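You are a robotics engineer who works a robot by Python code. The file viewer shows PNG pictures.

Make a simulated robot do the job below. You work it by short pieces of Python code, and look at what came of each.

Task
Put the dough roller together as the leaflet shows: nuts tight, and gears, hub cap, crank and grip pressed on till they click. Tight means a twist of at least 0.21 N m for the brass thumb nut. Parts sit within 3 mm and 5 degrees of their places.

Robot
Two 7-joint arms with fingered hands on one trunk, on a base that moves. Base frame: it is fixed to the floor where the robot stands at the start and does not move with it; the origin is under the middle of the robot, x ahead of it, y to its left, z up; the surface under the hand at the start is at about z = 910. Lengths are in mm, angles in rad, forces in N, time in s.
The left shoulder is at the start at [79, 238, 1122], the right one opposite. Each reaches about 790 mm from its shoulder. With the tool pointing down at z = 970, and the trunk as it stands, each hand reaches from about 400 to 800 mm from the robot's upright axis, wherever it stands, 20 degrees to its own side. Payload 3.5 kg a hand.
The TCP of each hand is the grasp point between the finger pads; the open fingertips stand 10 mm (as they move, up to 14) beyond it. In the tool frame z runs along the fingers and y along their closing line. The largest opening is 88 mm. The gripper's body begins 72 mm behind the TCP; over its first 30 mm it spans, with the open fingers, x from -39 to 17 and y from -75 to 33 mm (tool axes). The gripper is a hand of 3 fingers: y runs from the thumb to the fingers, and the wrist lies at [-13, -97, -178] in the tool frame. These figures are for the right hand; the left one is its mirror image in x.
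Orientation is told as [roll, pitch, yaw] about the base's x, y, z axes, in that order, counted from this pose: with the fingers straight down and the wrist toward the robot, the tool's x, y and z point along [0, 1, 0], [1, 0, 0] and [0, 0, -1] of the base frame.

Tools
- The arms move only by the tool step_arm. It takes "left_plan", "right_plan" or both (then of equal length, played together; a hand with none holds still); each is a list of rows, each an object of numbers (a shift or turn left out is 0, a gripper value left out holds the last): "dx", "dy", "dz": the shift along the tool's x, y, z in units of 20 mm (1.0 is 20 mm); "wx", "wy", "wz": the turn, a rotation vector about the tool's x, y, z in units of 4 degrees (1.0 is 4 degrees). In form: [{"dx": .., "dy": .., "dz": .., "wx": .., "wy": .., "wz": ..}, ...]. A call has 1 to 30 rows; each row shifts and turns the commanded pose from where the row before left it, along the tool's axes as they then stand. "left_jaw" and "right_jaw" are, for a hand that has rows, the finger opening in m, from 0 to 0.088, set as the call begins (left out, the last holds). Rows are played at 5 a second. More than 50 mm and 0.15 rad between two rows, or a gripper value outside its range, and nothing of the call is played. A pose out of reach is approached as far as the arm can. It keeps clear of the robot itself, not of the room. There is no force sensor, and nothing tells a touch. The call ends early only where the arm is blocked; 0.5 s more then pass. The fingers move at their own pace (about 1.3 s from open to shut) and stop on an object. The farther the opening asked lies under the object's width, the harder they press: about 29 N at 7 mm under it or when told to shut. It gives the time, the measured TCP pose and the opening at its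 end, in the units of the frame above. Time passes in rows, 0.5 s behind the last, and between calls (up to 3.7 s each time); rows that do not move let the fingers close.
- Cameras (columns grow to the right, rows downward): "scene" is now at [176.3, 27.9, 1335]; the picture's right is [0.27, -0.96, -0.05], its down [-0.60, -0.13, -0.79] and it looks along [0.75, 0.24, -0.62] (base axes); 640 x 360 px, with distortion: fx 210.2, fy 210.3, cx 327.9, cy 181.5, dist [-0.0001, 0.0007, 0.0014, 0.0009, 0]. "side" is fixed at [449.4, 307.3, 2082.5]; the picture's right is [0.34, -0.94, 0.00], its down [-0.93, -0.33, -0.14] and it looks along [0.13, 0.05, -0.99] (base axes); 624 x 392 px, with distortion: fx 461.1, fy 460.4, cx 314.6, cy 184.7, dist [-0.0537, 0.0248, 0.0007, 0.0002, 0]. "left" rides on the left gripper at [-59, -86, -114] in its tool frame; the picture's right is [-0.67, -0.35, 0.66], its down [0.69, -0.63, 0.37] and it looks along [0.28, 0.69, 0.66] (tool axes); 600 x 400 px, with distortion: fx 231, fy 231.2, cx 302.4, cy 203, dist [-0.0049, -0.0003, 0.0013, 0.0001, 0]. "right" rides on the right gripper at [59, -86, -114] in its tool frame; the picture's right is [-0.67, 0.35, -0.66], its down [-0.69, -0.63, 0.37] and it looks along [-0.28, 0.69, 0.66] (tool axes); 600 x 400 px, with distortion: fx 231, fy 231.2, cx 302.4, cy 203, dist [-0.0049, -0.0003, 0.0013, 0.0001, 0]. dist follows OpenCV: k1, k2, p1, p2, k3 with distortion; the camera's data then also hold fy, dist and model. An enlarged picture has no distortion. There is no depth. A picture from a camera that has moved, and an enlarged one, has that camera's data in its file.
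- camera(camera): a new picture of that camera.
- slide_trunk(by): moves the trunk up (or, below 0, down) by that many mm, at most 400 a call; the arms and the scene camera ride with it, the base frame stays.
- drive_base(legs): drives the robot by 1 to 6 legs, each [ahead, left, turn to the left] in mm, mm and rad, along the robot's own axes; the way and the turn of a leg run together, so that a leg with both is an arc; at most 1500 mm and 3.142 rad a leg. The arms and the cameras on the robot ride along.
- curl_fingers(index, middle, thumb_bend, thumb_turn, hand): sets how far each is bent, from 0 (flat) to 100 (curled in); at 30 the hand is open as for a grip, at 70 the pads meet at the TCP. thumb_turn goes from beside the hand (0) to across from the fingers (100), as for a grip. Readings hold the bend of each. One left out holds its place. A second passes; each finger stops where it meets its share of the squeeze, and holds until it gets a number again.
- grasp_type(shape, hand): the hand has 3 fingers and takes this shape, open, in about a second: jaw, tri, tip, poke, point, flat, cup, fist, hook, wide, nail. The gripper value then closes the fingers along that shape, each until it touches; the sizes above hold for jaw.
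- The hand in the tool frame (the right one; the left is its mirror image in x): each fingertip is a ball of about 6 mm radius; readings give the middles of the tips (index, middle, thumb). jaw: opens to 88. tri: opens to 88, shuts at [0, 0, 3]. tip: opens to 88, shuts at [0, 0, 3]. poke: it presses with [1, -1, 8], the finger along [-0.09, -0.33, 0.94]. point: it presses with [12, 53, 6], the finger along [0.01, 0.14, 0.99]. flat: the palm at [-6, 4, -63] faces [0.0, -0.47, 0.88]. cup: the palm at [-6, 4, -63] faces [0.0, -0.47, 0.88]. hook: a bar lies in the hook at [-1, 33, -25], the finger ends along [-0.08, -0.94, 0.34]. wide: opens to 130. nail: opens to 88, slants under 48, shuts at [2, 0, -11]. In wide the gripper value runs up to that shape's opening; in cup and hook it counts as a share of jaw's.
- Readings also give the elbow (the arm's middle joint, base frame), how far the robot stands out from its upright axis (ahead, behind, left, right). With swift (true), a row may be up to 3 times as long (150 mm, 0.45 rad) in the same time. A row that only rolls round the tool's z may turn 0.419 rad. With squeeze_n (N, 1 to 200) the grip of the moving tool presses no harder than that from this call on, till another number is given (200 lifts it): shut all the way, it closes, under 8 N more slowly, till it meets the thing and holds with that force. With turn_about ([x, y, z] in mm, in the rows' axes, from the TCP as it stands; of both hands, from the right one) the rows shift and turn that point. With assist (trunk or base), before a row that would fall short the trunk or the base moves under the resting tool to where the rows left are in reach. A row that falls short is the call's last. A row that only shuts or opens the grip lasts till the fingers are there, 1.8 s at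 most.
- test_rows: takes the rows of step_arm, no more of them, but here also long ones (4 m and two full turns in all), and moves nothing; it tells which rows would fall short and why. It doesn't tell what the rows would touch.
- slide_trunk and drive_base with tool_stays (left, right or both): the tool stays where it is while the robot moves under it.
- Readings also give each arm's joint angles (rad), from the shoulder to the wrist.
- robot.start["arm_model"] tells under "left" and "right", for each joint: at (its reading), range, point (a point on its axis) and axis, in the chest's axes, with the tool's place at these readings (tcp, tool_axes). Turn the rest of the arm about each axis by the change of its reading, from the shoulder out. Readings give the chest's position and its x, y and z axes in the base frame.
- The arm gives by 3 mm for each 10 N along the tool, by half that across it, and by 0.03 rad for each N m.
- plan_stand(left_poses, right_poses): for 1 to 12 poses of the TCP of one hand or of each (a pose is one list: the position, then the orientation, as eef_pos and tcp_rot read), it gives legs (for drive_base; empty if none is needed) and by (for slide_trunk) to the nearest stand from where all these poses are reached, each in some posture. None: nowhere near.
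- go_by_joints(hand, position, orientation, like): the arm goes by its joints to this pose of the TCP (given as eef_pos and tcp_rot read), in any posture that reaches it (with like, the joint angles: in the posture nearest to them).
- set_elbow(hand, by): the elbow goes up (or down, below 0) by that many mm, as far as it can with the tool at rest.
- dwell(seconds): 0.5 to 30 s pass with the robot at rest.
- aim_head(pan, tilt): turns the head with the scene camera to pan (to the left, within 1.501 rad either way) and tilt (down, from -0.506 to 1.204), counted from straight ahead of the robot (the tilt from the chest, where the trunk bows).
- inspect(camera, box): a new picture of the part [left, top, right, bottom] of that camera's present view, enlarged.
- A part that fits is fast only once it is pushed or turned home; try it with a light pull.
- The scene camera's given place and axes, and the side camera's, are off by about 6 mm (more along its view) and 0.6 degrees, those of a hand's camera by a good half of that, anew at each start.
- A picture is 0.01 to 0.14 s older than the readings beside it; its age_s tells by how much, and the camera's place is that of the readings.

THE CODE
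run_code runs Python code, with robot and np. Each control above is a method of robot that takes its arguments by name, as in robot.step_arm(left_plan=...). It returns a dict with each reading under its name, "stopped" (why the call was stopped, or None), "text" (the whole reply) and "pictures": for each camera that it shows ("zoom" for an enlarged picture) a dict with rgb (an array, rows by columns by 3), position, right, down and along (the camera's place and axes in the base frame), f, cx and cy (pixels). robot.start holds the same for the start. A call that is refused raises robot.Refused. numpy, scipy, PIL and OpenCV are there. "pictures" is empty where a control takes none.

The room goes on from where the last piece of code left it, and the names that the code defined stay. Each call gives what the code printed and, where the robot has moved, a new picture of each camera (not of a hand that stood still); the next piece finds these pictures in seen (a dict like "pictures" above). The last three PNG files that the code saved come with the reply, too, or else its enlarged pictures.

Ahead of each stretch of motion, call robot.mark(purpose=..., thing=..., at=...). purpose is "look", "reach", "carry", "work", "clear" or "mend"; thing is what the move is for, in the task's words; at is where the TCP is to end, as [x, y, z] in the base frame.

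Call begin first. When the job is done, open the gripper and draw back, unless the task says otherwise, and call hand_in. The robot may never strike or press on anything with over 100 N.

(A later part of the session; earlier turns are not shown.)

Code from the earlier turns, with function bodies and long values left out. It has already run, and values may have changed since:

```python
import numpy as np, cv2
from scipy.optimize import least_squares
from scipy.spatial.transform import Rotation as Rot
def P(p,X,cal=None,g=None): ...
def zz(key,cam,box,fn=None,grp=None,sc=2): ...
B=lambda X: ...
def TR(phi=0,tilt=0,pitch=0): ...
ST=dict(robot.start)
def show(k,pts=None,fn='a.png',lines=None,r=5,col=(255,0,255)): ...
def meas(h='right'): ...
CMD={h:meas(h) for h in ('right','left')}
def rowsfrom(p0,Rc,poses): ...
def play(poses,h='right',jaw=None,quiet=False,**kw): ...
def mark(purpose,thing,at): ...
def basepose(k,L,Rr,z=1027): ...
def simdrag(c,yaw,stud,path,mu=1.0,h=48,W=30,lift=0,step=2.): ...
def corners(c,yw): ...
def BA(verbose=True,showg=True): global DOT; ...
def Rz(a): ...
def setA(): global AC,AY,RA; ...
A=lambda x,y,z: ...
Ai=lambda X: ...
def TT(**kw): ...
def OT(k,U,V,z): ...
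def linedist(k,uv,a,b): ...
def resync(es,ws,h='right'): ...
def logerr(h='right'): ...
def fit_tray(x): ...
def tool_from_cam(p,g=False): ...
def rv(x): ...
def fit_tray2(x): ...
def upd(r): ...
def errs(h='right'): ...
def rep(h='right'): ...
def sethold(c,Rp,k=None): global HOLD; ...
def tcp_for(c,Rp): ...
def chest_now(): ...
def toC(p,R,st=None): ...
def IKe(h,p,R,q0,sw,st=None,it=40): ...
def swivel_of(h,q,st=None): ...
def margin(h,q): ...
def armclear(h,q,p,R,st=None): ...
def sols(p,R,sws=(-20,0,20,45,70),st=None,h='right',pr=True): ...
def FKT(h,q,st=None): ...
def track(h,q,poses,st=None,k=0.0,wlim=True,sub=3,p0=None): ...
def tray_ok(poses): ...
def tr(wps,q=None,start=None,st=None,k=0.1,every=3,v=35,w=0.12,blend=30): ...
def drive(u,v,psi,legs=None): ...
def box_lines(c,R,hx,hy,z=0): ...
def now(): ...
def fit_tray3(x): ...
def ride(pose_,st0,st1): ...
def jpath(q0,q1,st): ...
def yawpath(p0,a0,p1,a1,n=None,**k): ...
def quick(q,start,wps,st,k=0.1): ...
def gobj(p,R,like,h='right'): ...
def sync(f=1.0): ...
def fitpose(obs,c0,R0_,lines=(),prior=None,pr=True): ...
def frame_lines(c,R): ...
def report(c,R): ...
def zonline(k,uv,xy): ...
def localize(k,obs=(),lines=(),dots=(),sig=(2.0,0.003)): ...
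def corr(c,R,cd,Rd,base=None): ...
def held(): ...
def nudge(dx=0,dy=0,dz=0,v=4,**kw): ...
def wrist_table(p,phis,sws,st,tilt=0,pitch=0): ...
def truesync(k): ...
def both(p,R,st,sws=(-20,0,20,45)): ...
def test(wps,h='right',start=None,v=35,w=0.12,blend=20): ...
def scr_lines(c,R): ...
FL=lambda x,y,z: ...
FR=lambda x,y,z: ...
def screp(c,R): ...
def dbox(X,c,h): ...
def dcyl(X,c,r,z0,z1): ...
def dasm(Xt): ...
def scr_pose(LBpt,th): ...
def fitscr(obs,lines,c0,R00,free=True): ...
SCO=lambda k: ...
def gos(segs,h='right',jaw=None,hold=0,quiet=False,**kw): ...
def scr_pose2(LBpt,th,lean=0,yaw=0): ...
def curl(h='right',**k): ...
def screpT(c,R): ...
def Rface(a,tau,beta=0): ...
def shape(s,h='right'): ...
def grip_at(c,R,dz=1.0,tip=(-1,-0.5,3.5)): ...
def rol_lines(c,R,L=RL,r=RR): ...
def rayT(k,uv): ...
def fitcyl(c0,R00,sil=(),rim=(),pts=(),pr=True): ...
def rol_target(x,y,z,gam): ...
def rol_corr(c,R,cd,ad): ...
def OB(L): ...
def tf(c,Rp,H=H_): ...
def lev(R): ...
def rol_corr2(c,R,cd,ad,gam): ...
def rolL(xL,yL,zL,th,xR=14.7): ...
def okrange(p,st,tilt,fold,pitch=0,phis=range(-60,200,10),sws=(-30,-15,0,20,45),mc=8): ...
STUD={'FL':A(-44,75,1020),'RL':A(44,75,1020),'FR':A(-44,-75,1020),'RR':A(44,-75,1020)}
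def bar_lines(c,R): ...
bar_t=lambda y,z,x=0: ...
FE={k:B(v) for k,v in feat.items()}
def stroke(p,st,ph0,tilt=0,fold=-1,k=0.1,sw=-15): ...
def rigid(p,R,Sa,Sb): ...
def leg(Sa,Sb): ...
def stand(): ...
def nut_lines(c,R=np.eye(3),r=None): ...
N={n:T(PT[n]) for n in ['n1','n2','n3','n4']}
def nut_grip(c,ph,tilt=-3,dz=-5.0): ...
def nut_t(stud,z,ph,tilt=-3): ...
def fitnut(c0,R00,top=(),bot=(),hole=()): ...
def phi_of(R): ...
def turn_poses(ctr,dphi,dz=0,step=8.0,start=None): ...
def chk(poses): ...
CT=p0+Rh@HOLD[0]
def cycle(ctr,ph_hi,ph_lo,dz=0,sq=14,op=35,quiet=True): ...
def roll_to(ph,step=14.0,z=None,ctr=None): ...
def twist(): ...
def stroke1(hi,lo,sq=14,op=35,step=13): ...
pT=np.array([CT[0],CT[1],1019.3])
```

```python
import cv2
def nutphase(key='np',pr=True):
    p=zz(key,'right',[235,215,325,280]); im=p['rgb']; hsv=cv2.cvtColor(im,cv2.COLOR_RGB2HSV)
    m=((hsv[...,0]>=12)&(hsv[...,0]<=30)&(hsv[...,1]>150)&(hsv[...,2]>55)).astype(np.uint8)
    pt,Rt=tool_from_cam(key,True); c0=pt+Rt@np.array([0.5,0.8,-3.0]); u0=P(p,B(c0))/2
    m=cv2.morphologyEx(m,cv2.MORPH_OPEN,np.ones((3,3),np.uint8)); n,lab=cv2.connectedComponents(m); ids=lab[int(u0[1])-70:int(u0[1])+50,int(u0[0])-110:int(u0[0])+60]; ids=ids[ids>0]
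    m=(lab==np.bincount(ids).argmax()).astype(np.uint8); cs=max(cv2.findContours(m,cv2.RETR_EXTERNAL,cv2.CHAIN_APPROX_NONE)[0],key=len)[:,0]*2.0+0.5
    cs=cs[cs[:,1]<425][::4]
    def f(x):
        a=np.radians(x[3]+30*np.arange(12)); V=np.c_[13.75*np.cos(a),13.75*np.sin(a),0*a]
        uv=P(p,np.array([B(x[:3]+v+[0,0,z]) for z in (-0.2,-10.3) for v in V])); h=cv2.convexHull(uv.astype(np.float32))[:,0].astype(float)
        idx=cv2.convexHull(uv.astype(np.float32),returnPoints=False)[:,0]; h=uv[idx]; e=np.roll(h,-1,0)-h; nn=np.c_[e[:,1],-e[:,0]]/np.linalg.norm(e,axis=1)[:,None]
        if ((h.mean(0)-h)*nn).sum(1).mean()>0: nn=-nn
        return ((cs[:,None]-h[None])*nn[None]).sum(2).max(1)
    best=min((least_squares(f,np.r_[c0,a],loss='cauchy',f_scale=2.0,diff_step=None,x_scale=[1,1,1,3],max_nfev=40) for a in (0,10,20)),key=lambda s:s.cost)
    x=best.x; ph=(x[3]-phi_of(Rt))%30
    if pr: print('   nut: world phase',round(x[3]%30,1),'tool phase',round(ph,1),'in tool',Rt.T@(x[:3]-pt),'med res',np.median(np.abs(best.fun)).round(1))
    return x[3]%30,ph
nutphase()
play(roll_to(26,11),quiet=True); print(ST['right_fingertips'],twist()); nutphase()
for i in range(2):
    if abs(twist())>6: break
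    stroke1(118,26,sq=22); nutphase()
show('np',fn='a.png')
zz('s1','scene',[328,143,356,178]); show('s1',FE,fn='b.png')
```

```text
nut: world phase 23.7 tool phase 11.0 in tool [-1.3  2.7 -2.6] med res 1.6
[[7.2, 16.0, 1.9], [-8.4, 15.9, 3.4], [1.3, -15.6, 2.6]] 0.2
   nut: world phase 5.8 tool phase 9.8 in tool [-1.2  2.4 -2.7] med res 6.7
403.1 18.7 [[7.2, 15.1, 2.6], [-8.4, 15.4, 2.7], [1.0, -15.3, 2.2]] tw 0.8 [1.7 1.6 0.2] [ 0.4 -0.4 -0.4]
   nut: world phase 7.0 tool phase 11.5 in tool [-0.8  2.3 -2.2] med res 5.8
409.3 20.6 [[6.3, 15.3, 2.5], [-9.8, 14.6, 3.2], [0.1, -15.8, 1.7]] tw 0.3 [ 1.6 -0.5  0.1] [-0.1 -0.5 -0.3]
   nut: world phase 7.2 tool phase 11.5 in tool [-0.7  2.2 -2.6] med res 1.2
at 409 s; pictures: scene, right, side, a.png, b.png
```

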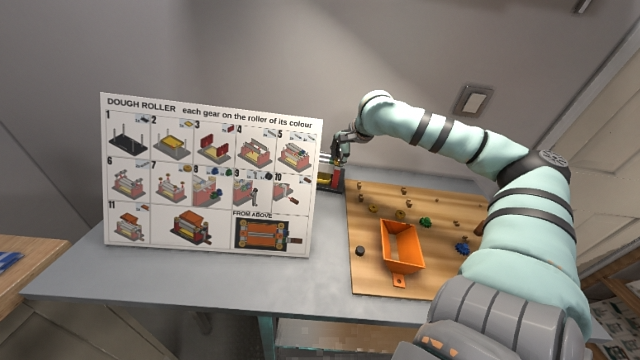

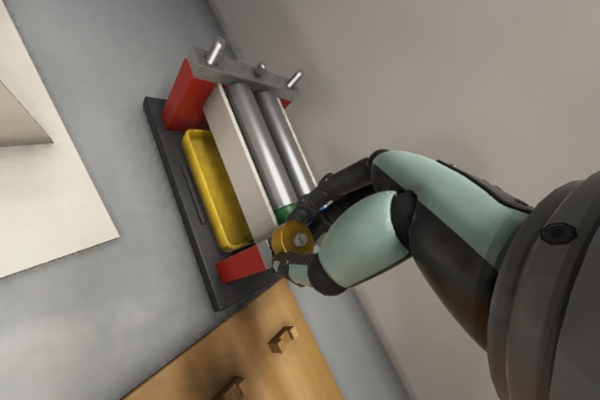

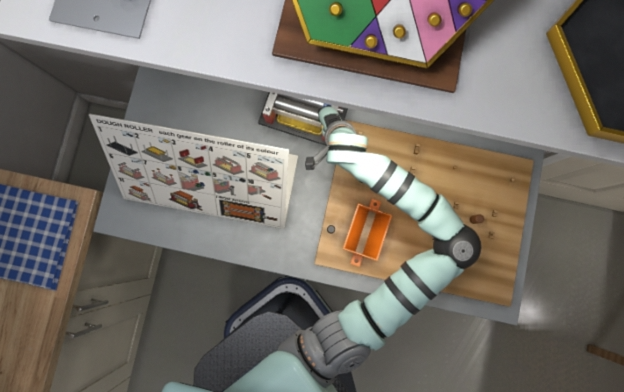

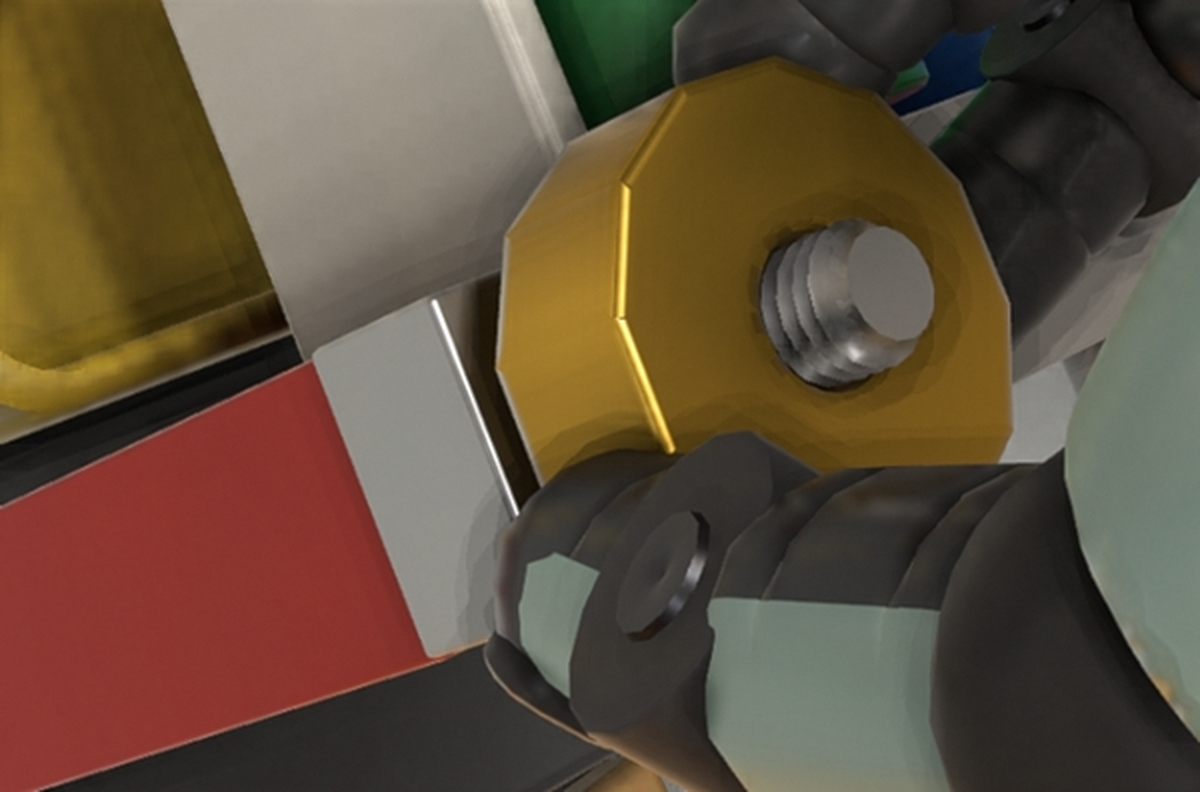

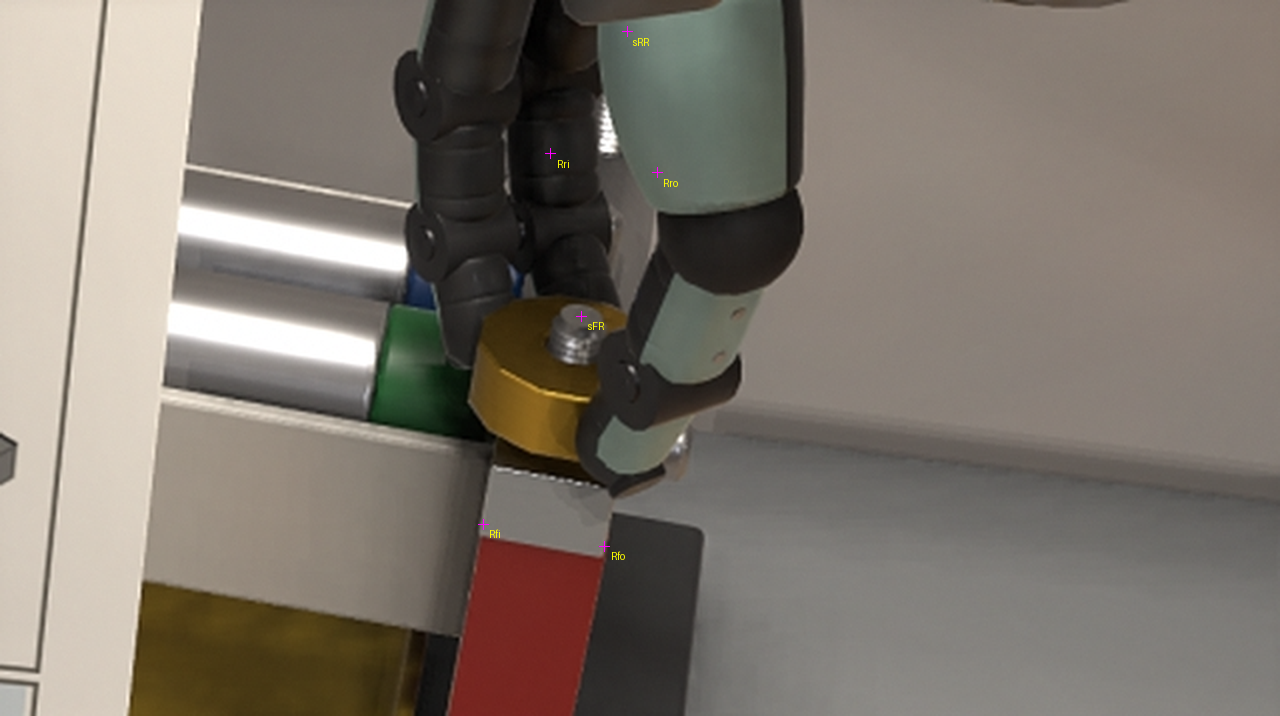

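```python
def stroke1(hi,lo,sq=14,op=35,step=13,p=None,ph=True):
    ps=roll_to(hi,18)
    if p is not None:   # shift on the first rows of the way back
        cur=phi_of(CMD['right'][1]); ps=[(np.array(p,float),TR(cur+8,0))]; n=int(np.ceil((hi-cur-8)/18))+1; s=np.cumsum([1]*(n-1)+[0.5]); ps+=[(np.array(p,float),TR(cur+8+(hi-cur-8)*t/s[-1],0)) for t in s]
    play([CMD['right']]+ps,jaw=op,quiet=True)
    play([CMD['right']]*2+roll_to(lo,step),jaw=10,squeeze_n=sq,quiet=True)
    e=errs(); print(round(ST['t'],1),ST['right_gripper_width'],ST['right_fingertips'],'tw',twist(),e[0],np.round(e[1],1))
    if ph: nutphase()
pT=np.array([CT[0]-0.3,CT[1]+0.3,1018.7])
for i in range(3):
    stroke1(120,24,sq=20,p=pT if i==0 else None)
    if abs(twist())>6: break
show('np',fn='a.png')
zz('s1','scene',[328,143,356,178]); show('s1',FE,fn='b.png')
```

```text
415.5 20.6 [[6.5, 16.1, 2.7], [-9.1, 16.6, 3.1], [-3.3, -16.3, 1.9]] tw 7.0 [0.8 1.6 1.5] [ 0.4 -0.4 -0. ]
   nut: world phase 16.8 tool phase 22.8 in tool [-2.4  2.5 -1.4] med res 1.0
at 416 s; pictures: scene, side, a.png, b.png
```

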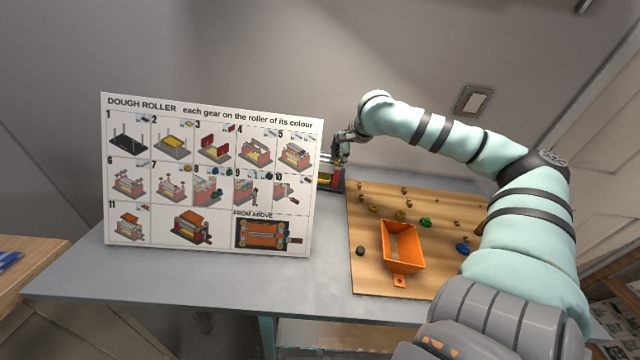

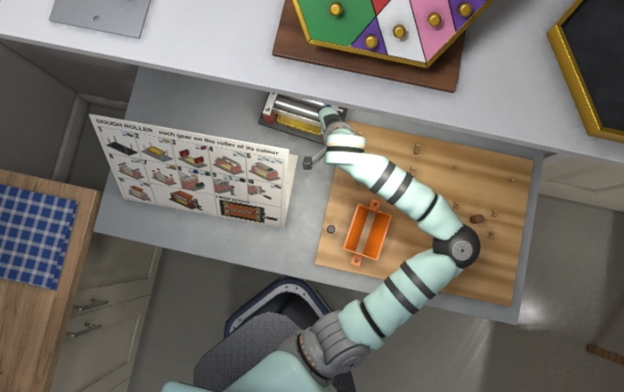

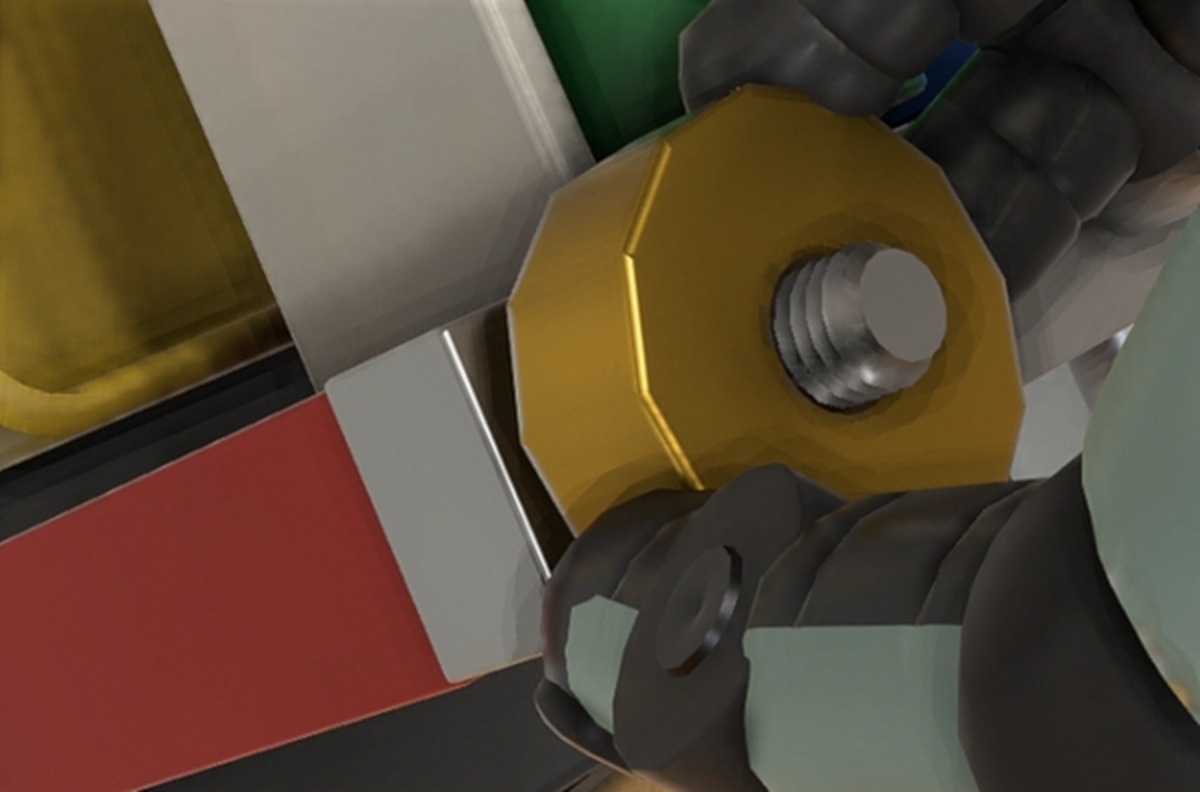

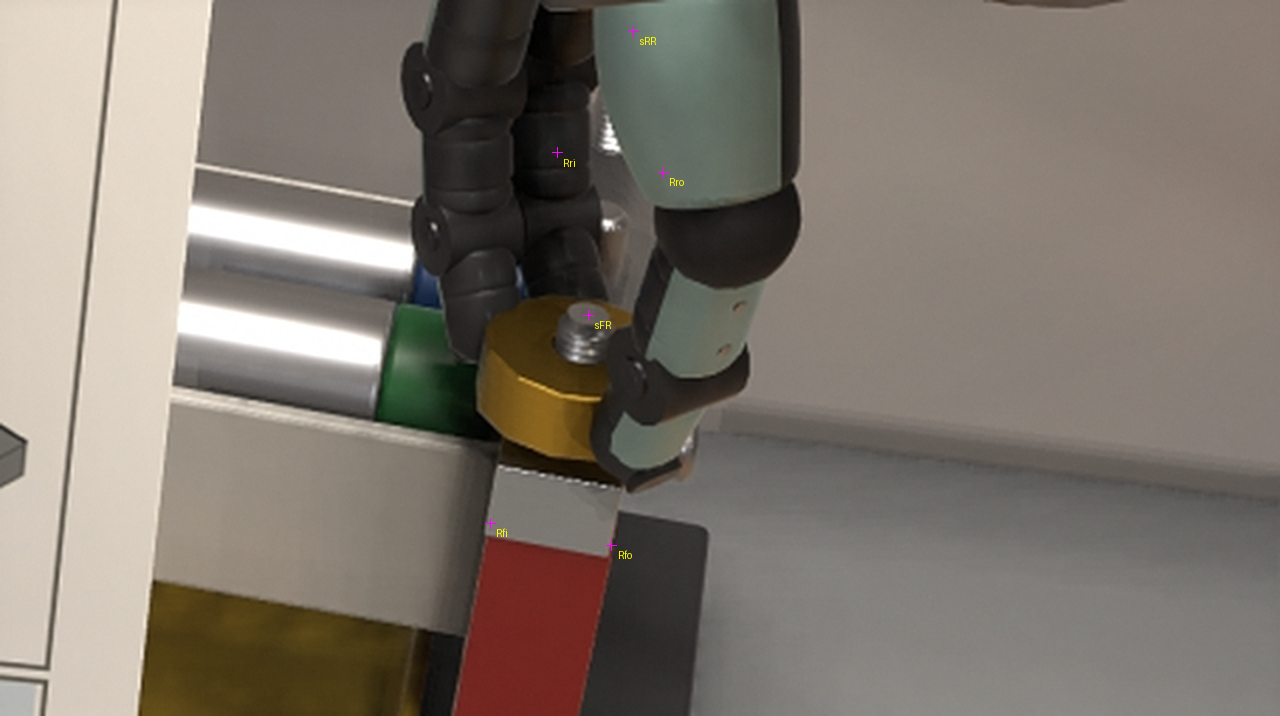

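```python
def firm(pT,hi,lo,sq=40,z=1017.3,step=7):
    cur=phi_of(CMD['right'][1]); p=np.array([pT[0],pT[1],z]); p0=CMD['right'][0]
    n=int(np.ceil((hi-8-cur)/18)); ps=[(p0,TR(cur+(hi-8-cur)*(i+1)/n,0)) for i in range(n)]+[(p,TR(hi,0))]
    play([CMD['right']]+ps,jaw=35,quiet=True)
    play([CMD['right']]*3,jaw=0,squeeze_n=sq,quiet=True); e0=errs()[1][2]; r0=ST['right_tcp_rot']; print(ST['right_gripper_width'],ST['right_fingertips'],twist(),'yaw err',round(e0,2),round(np.degrees(Rot.from_matrix(meas('right')[1]@CMD['right'][1].T).as_rotvec()[2]),2)); nutphase()
    play(roll_to(lo,step),quiet=True); print(ST['right_gripper_width'],ST['right_fingertips'],twist(),'yaw err',round(errs()[1][2],2),round(np.degrees(Rot.from_matrix(meas('right')[1]@CMD['right'][1].T).as_rotvec()[2]),2)); nutphase()
firm(pT,108,73)
show('np',fn='a.png')
zz('s1','scene',[328,143,356,178]); show('s1',FE,fn='b.png')
```

```text
17.2 [[6.0, 16.4, 2.9], [-9.1, 16.5, 3.5], [1.3, -15.9, 1.9]] -1.5 yaw err -0.2 -0.19
   nut: world phase 17.2 tool phase 29.4 in tool [-1.6  1.5 -3.2] med res 30.4
16.9 [[2.7, 14.5, 3.1], [-9.1, 16.5, 3.5], [-4.8, -16.4, 1.4]] 6.4 yaw err 0.21 0.09
   nut: world phase 3.4 tool phase 20.2 in tool [-5.   1.6 -2.5] med res 1.3
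at 422 s; pictures: scene, right, side, a.png, b.png
```

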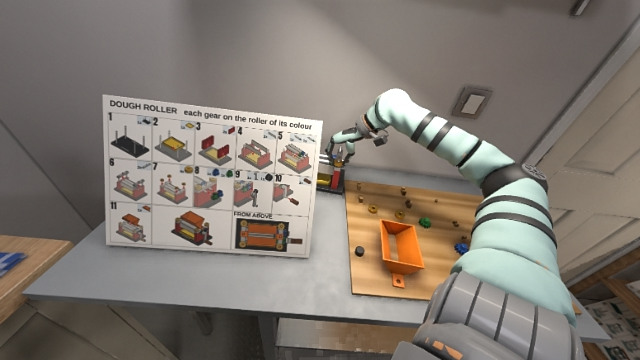

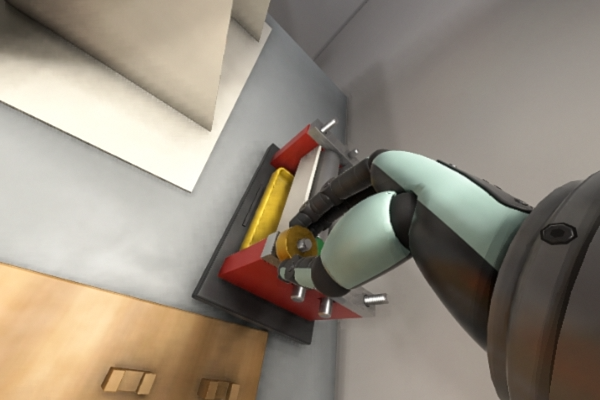

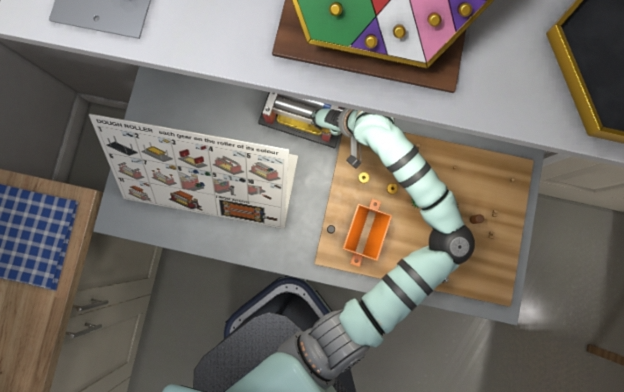

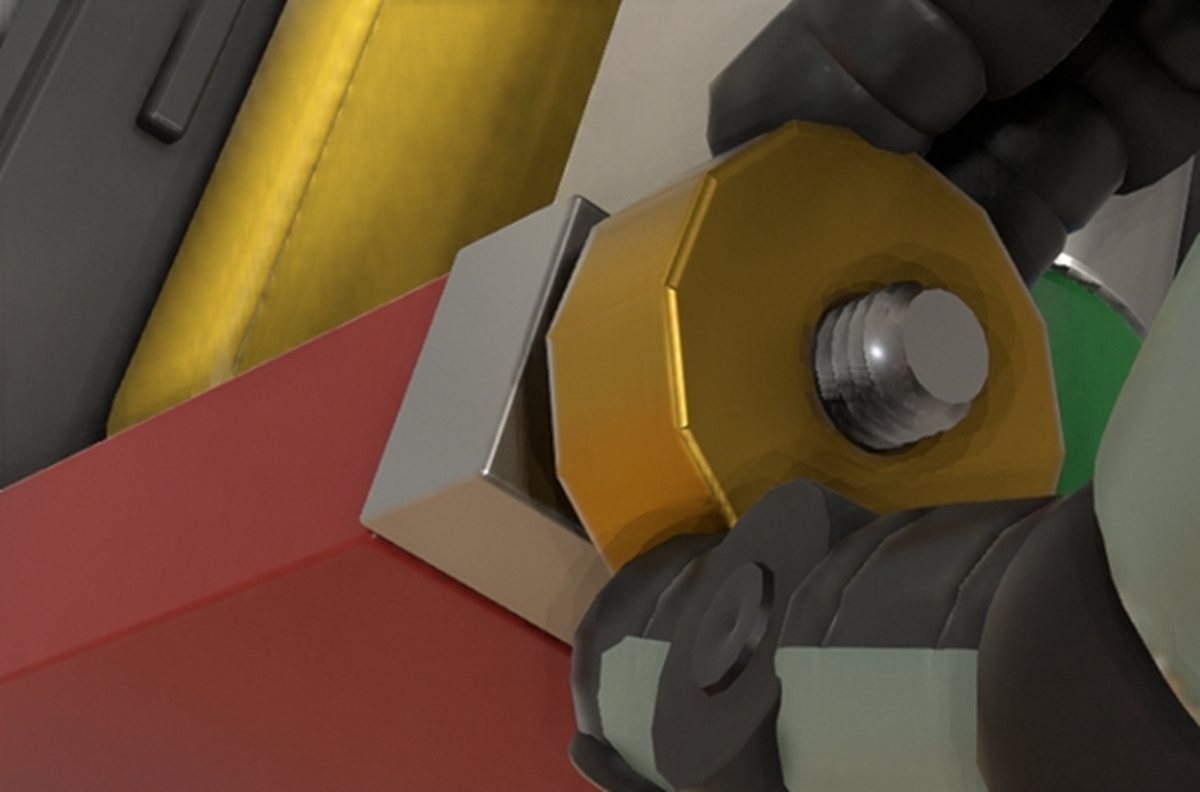

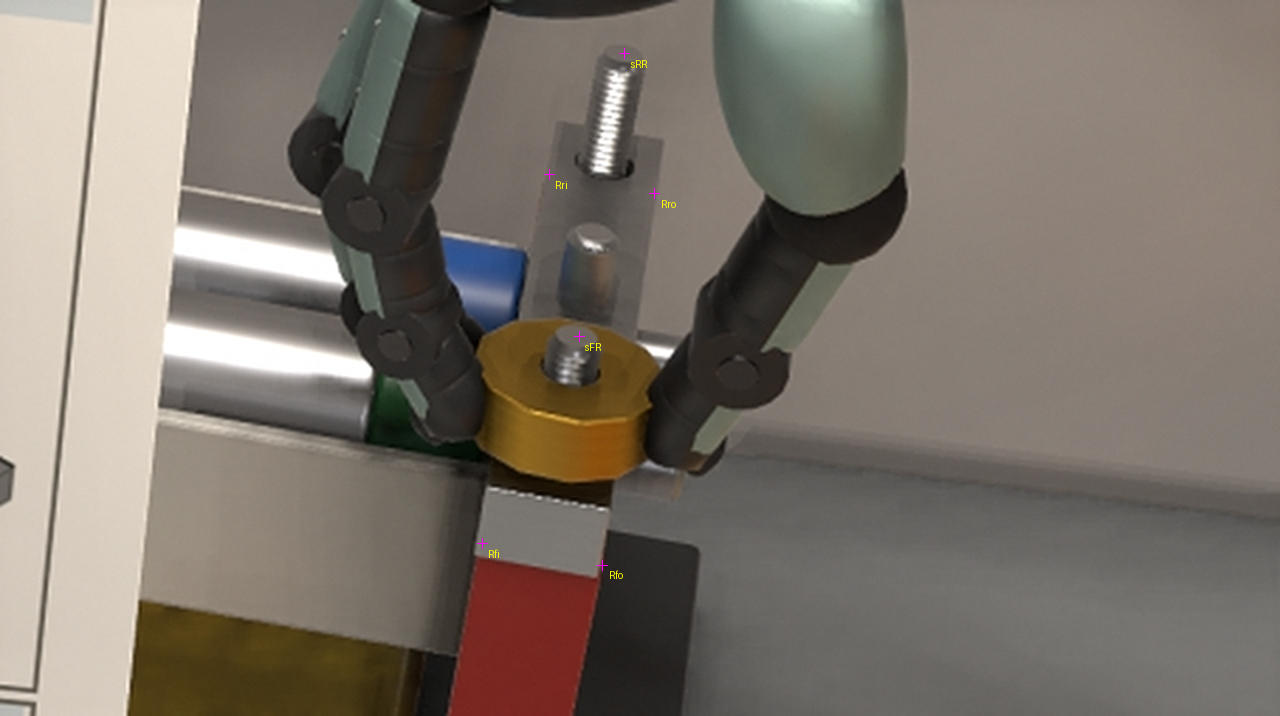

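```python
def state(): 
    print(ST['right_gripper_width'],ST['right_fingertips'],'tw',twist(),'err tool',CMD['right'][1].T@errs()[0],np.round(errs()[1],2),round(np.degrees(Rot.from_matrix(meas('right')[1]@CMD['right'][1].T).as_rotvec()[2]),2)); return nutphase()
state()
play(roll_to(48,7),quiet=True); state()
show('np',fn='a.png')
zz('d1','side',[250,80,360,150]); show('d1',FE,fn='b.png')
```

```text
16.9 [[2.7, 14.5, 3.1], [-9.1, 16.5, 3.5], [-4.8, -16.4, 1.4]] tw 6.4 err tool [ 3.7  0.5 -2. ] [ 0.3 -0.1  0.2] 0.09
   nut: world phase 3.9 tool phase 20.7 in tool [-5.   1.5 -2.6] med res 1.3
16.8 [[5.0, 13.3, 2.6], [-10.0, 16.2, 2.8], [1.9, -14.4, 1.9]] tw -4.7 err tool [ 3.4  0.8 -0.8] [ 0.4 -0.1  0.7] 0.74
   nut: world phase 18.2 tool phase 29.6 in tool [-4.4  2.4 -2.7] med res 1.4
at 423 s; pictures: scene, right, side, a.png, b.png
```

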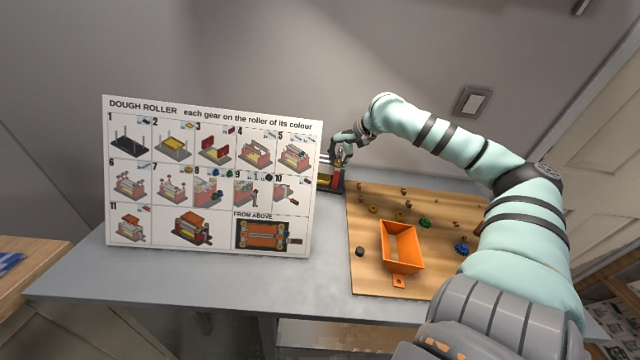

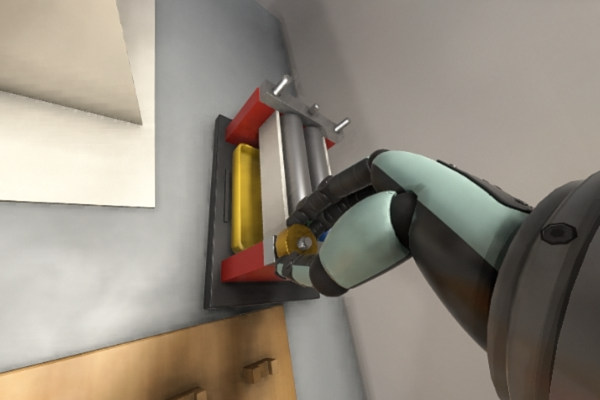

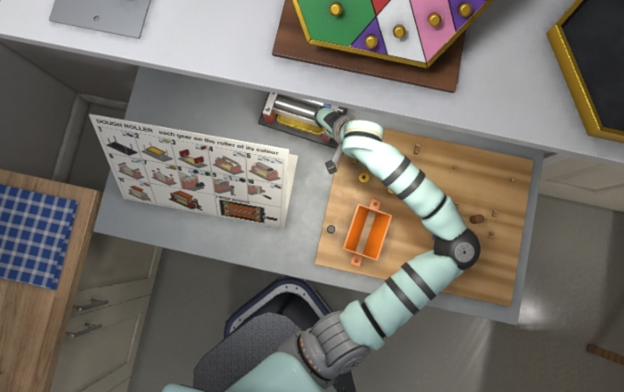

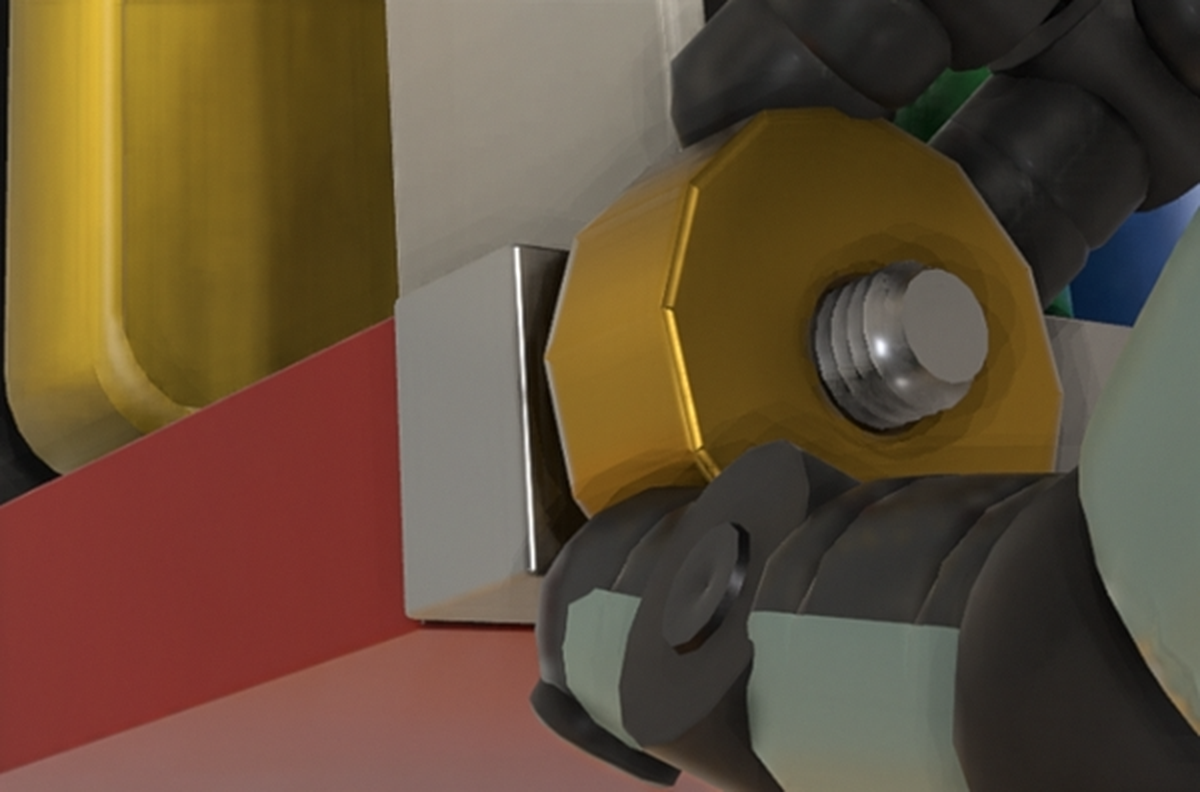

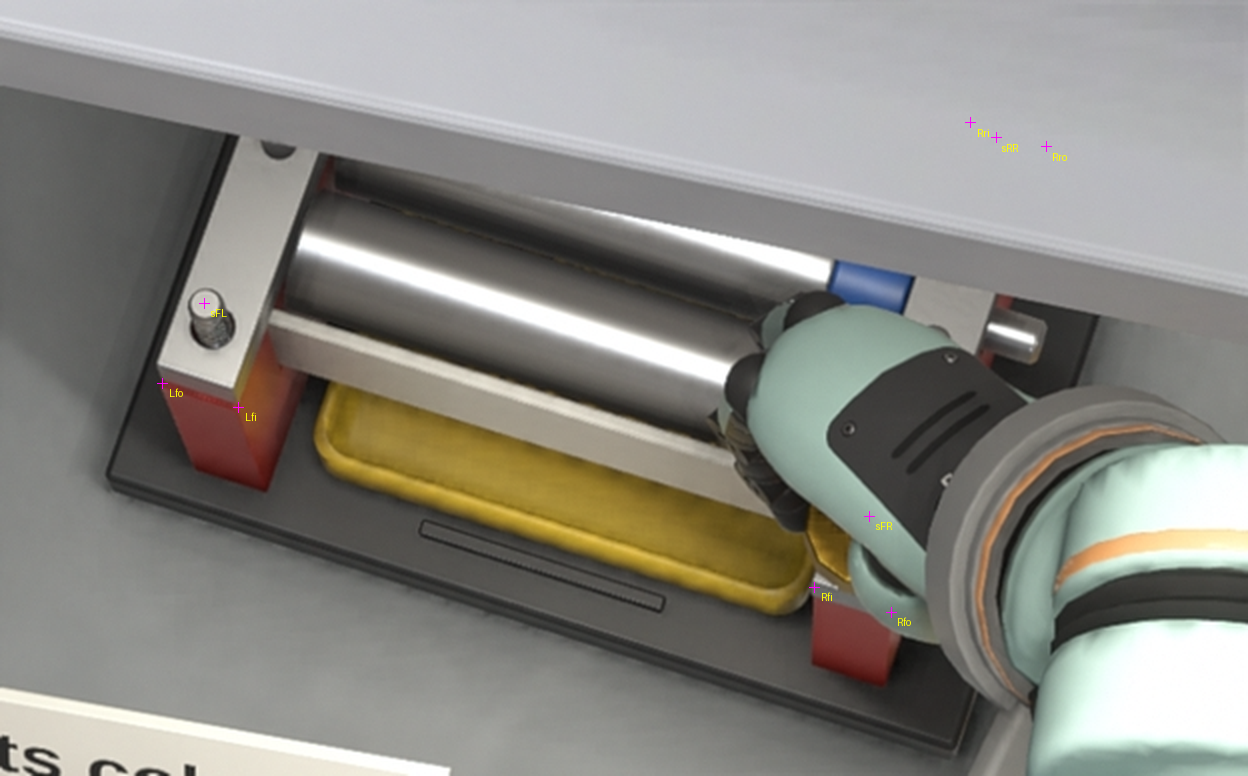

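```python
print(state())
```

```text
16.8 [[5.0, 13.3, 2.6], [-10.0, 16.2, 2.8], [1.9, -14.4, 1.9]] tw -4.7 err tool [ 3.4  0.8 -0.8] [ 0.4 -0.1  0.7] 0.74
   nut: world phase 18.1 tool phase 29.5 in tool [-4.4  2.4 -2.6] med res 1.2
(np.float64(18.109186986441234), np.float64(29.460965385295726))
at 423 s; pictures: 880_zoom.png
```

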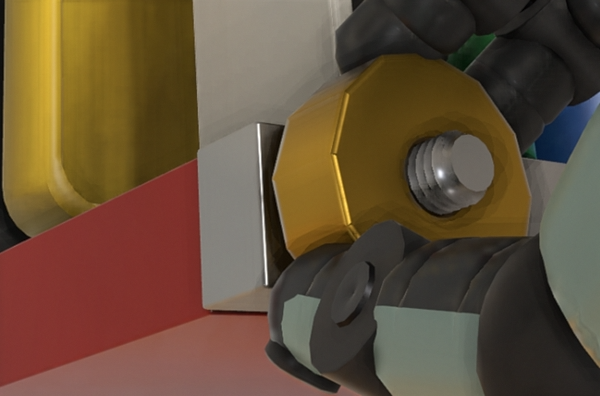

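```python
e0=errs(); print(e0, meas('right')[0])
play([CMD['right']]*2,jaw=35,quiet=True)
e1=errs(); print(e1); print('change tool',CMD['right'][1].T@(e0[0]-e1[0]),np.round(np.array(e0[1])-np.array(e1[1]),2))
print(state())
```

```text
(array([-2. ,  2.9,  0.8]), array([ 0.4, -0.1,  0.6])) [ 758.7  285.5 1017.8]
(array([ 2.3, -0.6,  1.7]), array([ 0.1, -0.1, -0.1]))
change tool [ 5.5 -0.3  0.9] [ 0.3 -0.1  0.8]
35.8 [[5.1, 23.7, 2.7], [-9.6, 24.0, 2.7], [-1.1, -25.7, 3.2]] tw 1.0 err tool [-2.1  1.1 -1.7] [ 0.1 -0.1 -0.1] -0.18
   nut: world phase 19.7 tool phase 1.8 in tool [-0.4  2.3 -3.7] med res 1.3
(np.float64(19.70628683494365), np.float64(1.820527939297989))
at 425 s; pictures: scene, right, side, 883_zoom.png
```

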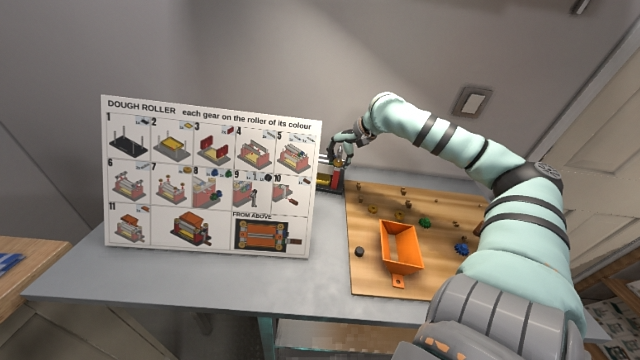

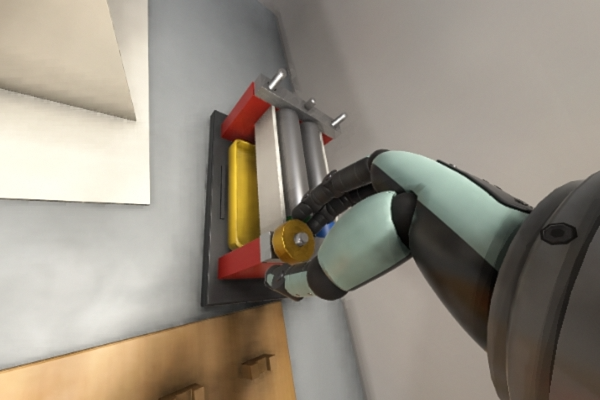

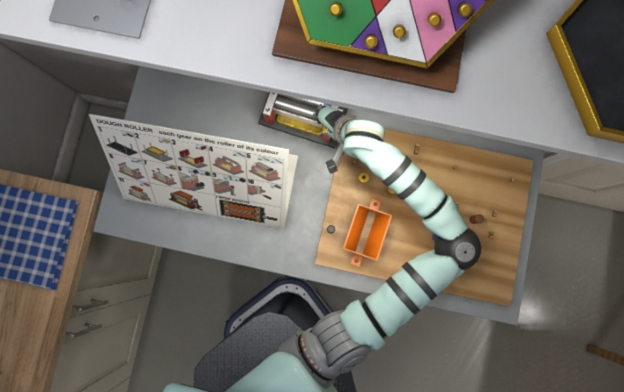

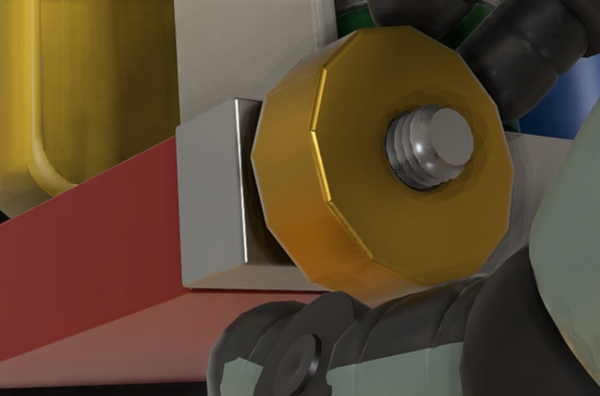

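```python
print(CMD['right'][0], phi_of(CMD['right'][1]))
pT=A(-45.1,-74.8,1017.3); print(pT)
firm(pT,108,73)
state()
```

```text
[ 762.3  283.7 1017.3] 48.00000000000001
[ 762.6  283.4 1017.3]
17.3 [[5.0, 15.7, 3.1], [-10.5, 15.3, 3.0], [1.2, -15.4, 1.9]] -3.6 yaw err -0.25 -0.25
   nut: world phase 19.5 tool phase 1.7 in tool [-1.2  1.3 -3.4] med res 30.0
15.1 [[8.9, 12.4, 2.4], [-11.3, 15.3, 2.4], [-7.9, -14.5, 0.7]] 17.1 yaw err 0.25 0.37
   nut: world phase 20.1 tool phase 6.9 in tool [-2.3  2.1 -3.6] med res 1.8
15.1 [[8.9, 12.4, 2.4], [-11.3, 15.3, 2.4], [-7.9, -14.5, 0.7]] tw 17.1 err tool [ 0.8 -0.2 -0.8] [0.2 0.1 0.2] 0.37
   nut: world phase 19.9 tool phase 6.6 in tool [-2.3  2.1 -3.6] med res 1.9
at 430 s; pictures: scene, right, side, 888_zoom.png, 891_zoom.png, 892_zoom.png
```

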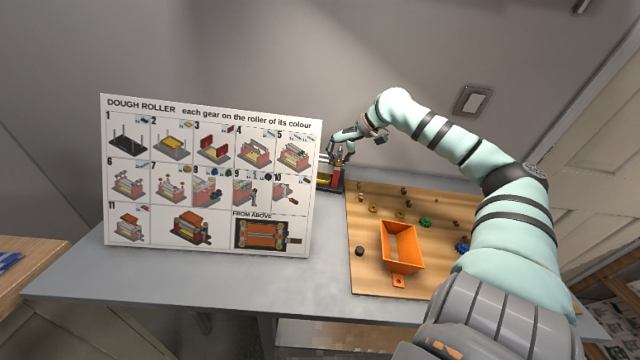

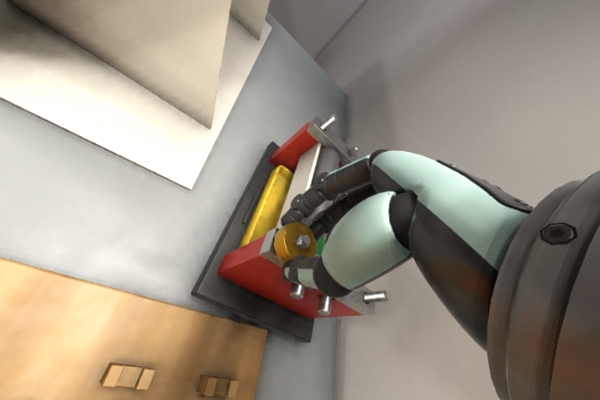

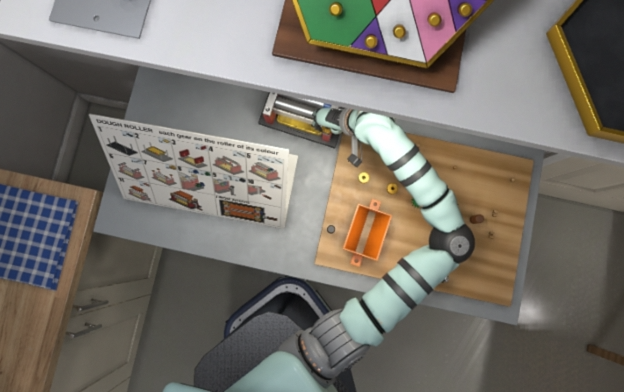

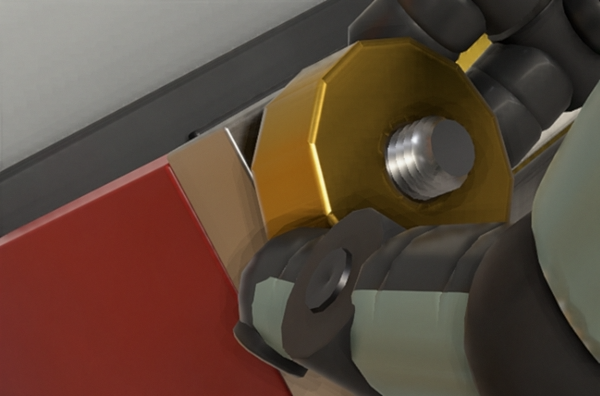

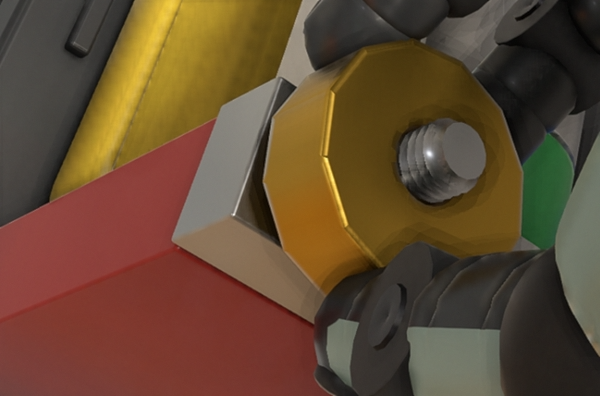

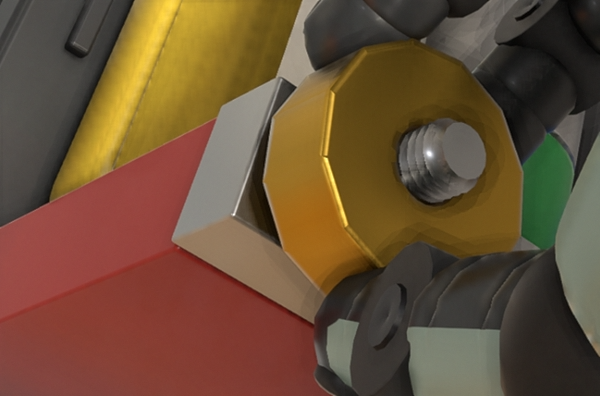

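```python
print(N, STUD)
p0,R0=CMD['right']
pn,Rn=nut_grip(N['n2'],110); print(pn)
wps=[(p0+[0,0,28],R0),(np.array([715,215,1045.]),TR(92,-2)),(pn+[0,0,32],Rn)]
test(wps)
```

```text
{'n1': array([675.6, 221.7, 933.5]), 'n2': array([678.9, 168.8, 933.4]), 'n3': array([666.6,  92.4, 933.5]), 'n4': array([517.1, -54.4, 933.4])} {'FL': array([ 779.5,  432.2, 1020. ]), 'RL': array([ 867. ,  422.9, 1020. ]), 'FR': array([ 763.7,  283.1, 1020. ]), 'RR': array([ 851.2,  273.8, 1020. ])}
[679.  167.6 931.4]
19 rows: right hand would fall short: row 10, 11, 12, 13, 14, 15, 16 (row 10: joint 5 at its end (1 is at the shoulder); short by 6.0 mm and 0.105 rad; another posture of the arm reaches the last pose; with assist the robot looks for a place from which the rows are in reach) | hand clr 61
    k 0.0 e0.31 st0.31 c61 [-0.4, 1.7, 0.5, 1.7, 2.9, -2.2, -1.5]
    k 0.1 e0.31 st0.53 c61 [-0.4, 1.7, 0.4, 1.7, 2.9, -2.1, -1.6]
    k 0.3 e0.31 st0.29 c61 [-0.5, 1.7, 0.5, 1.6, 2.9, -2.1, -1.6]
at 430 s; pictures: scene, side
```

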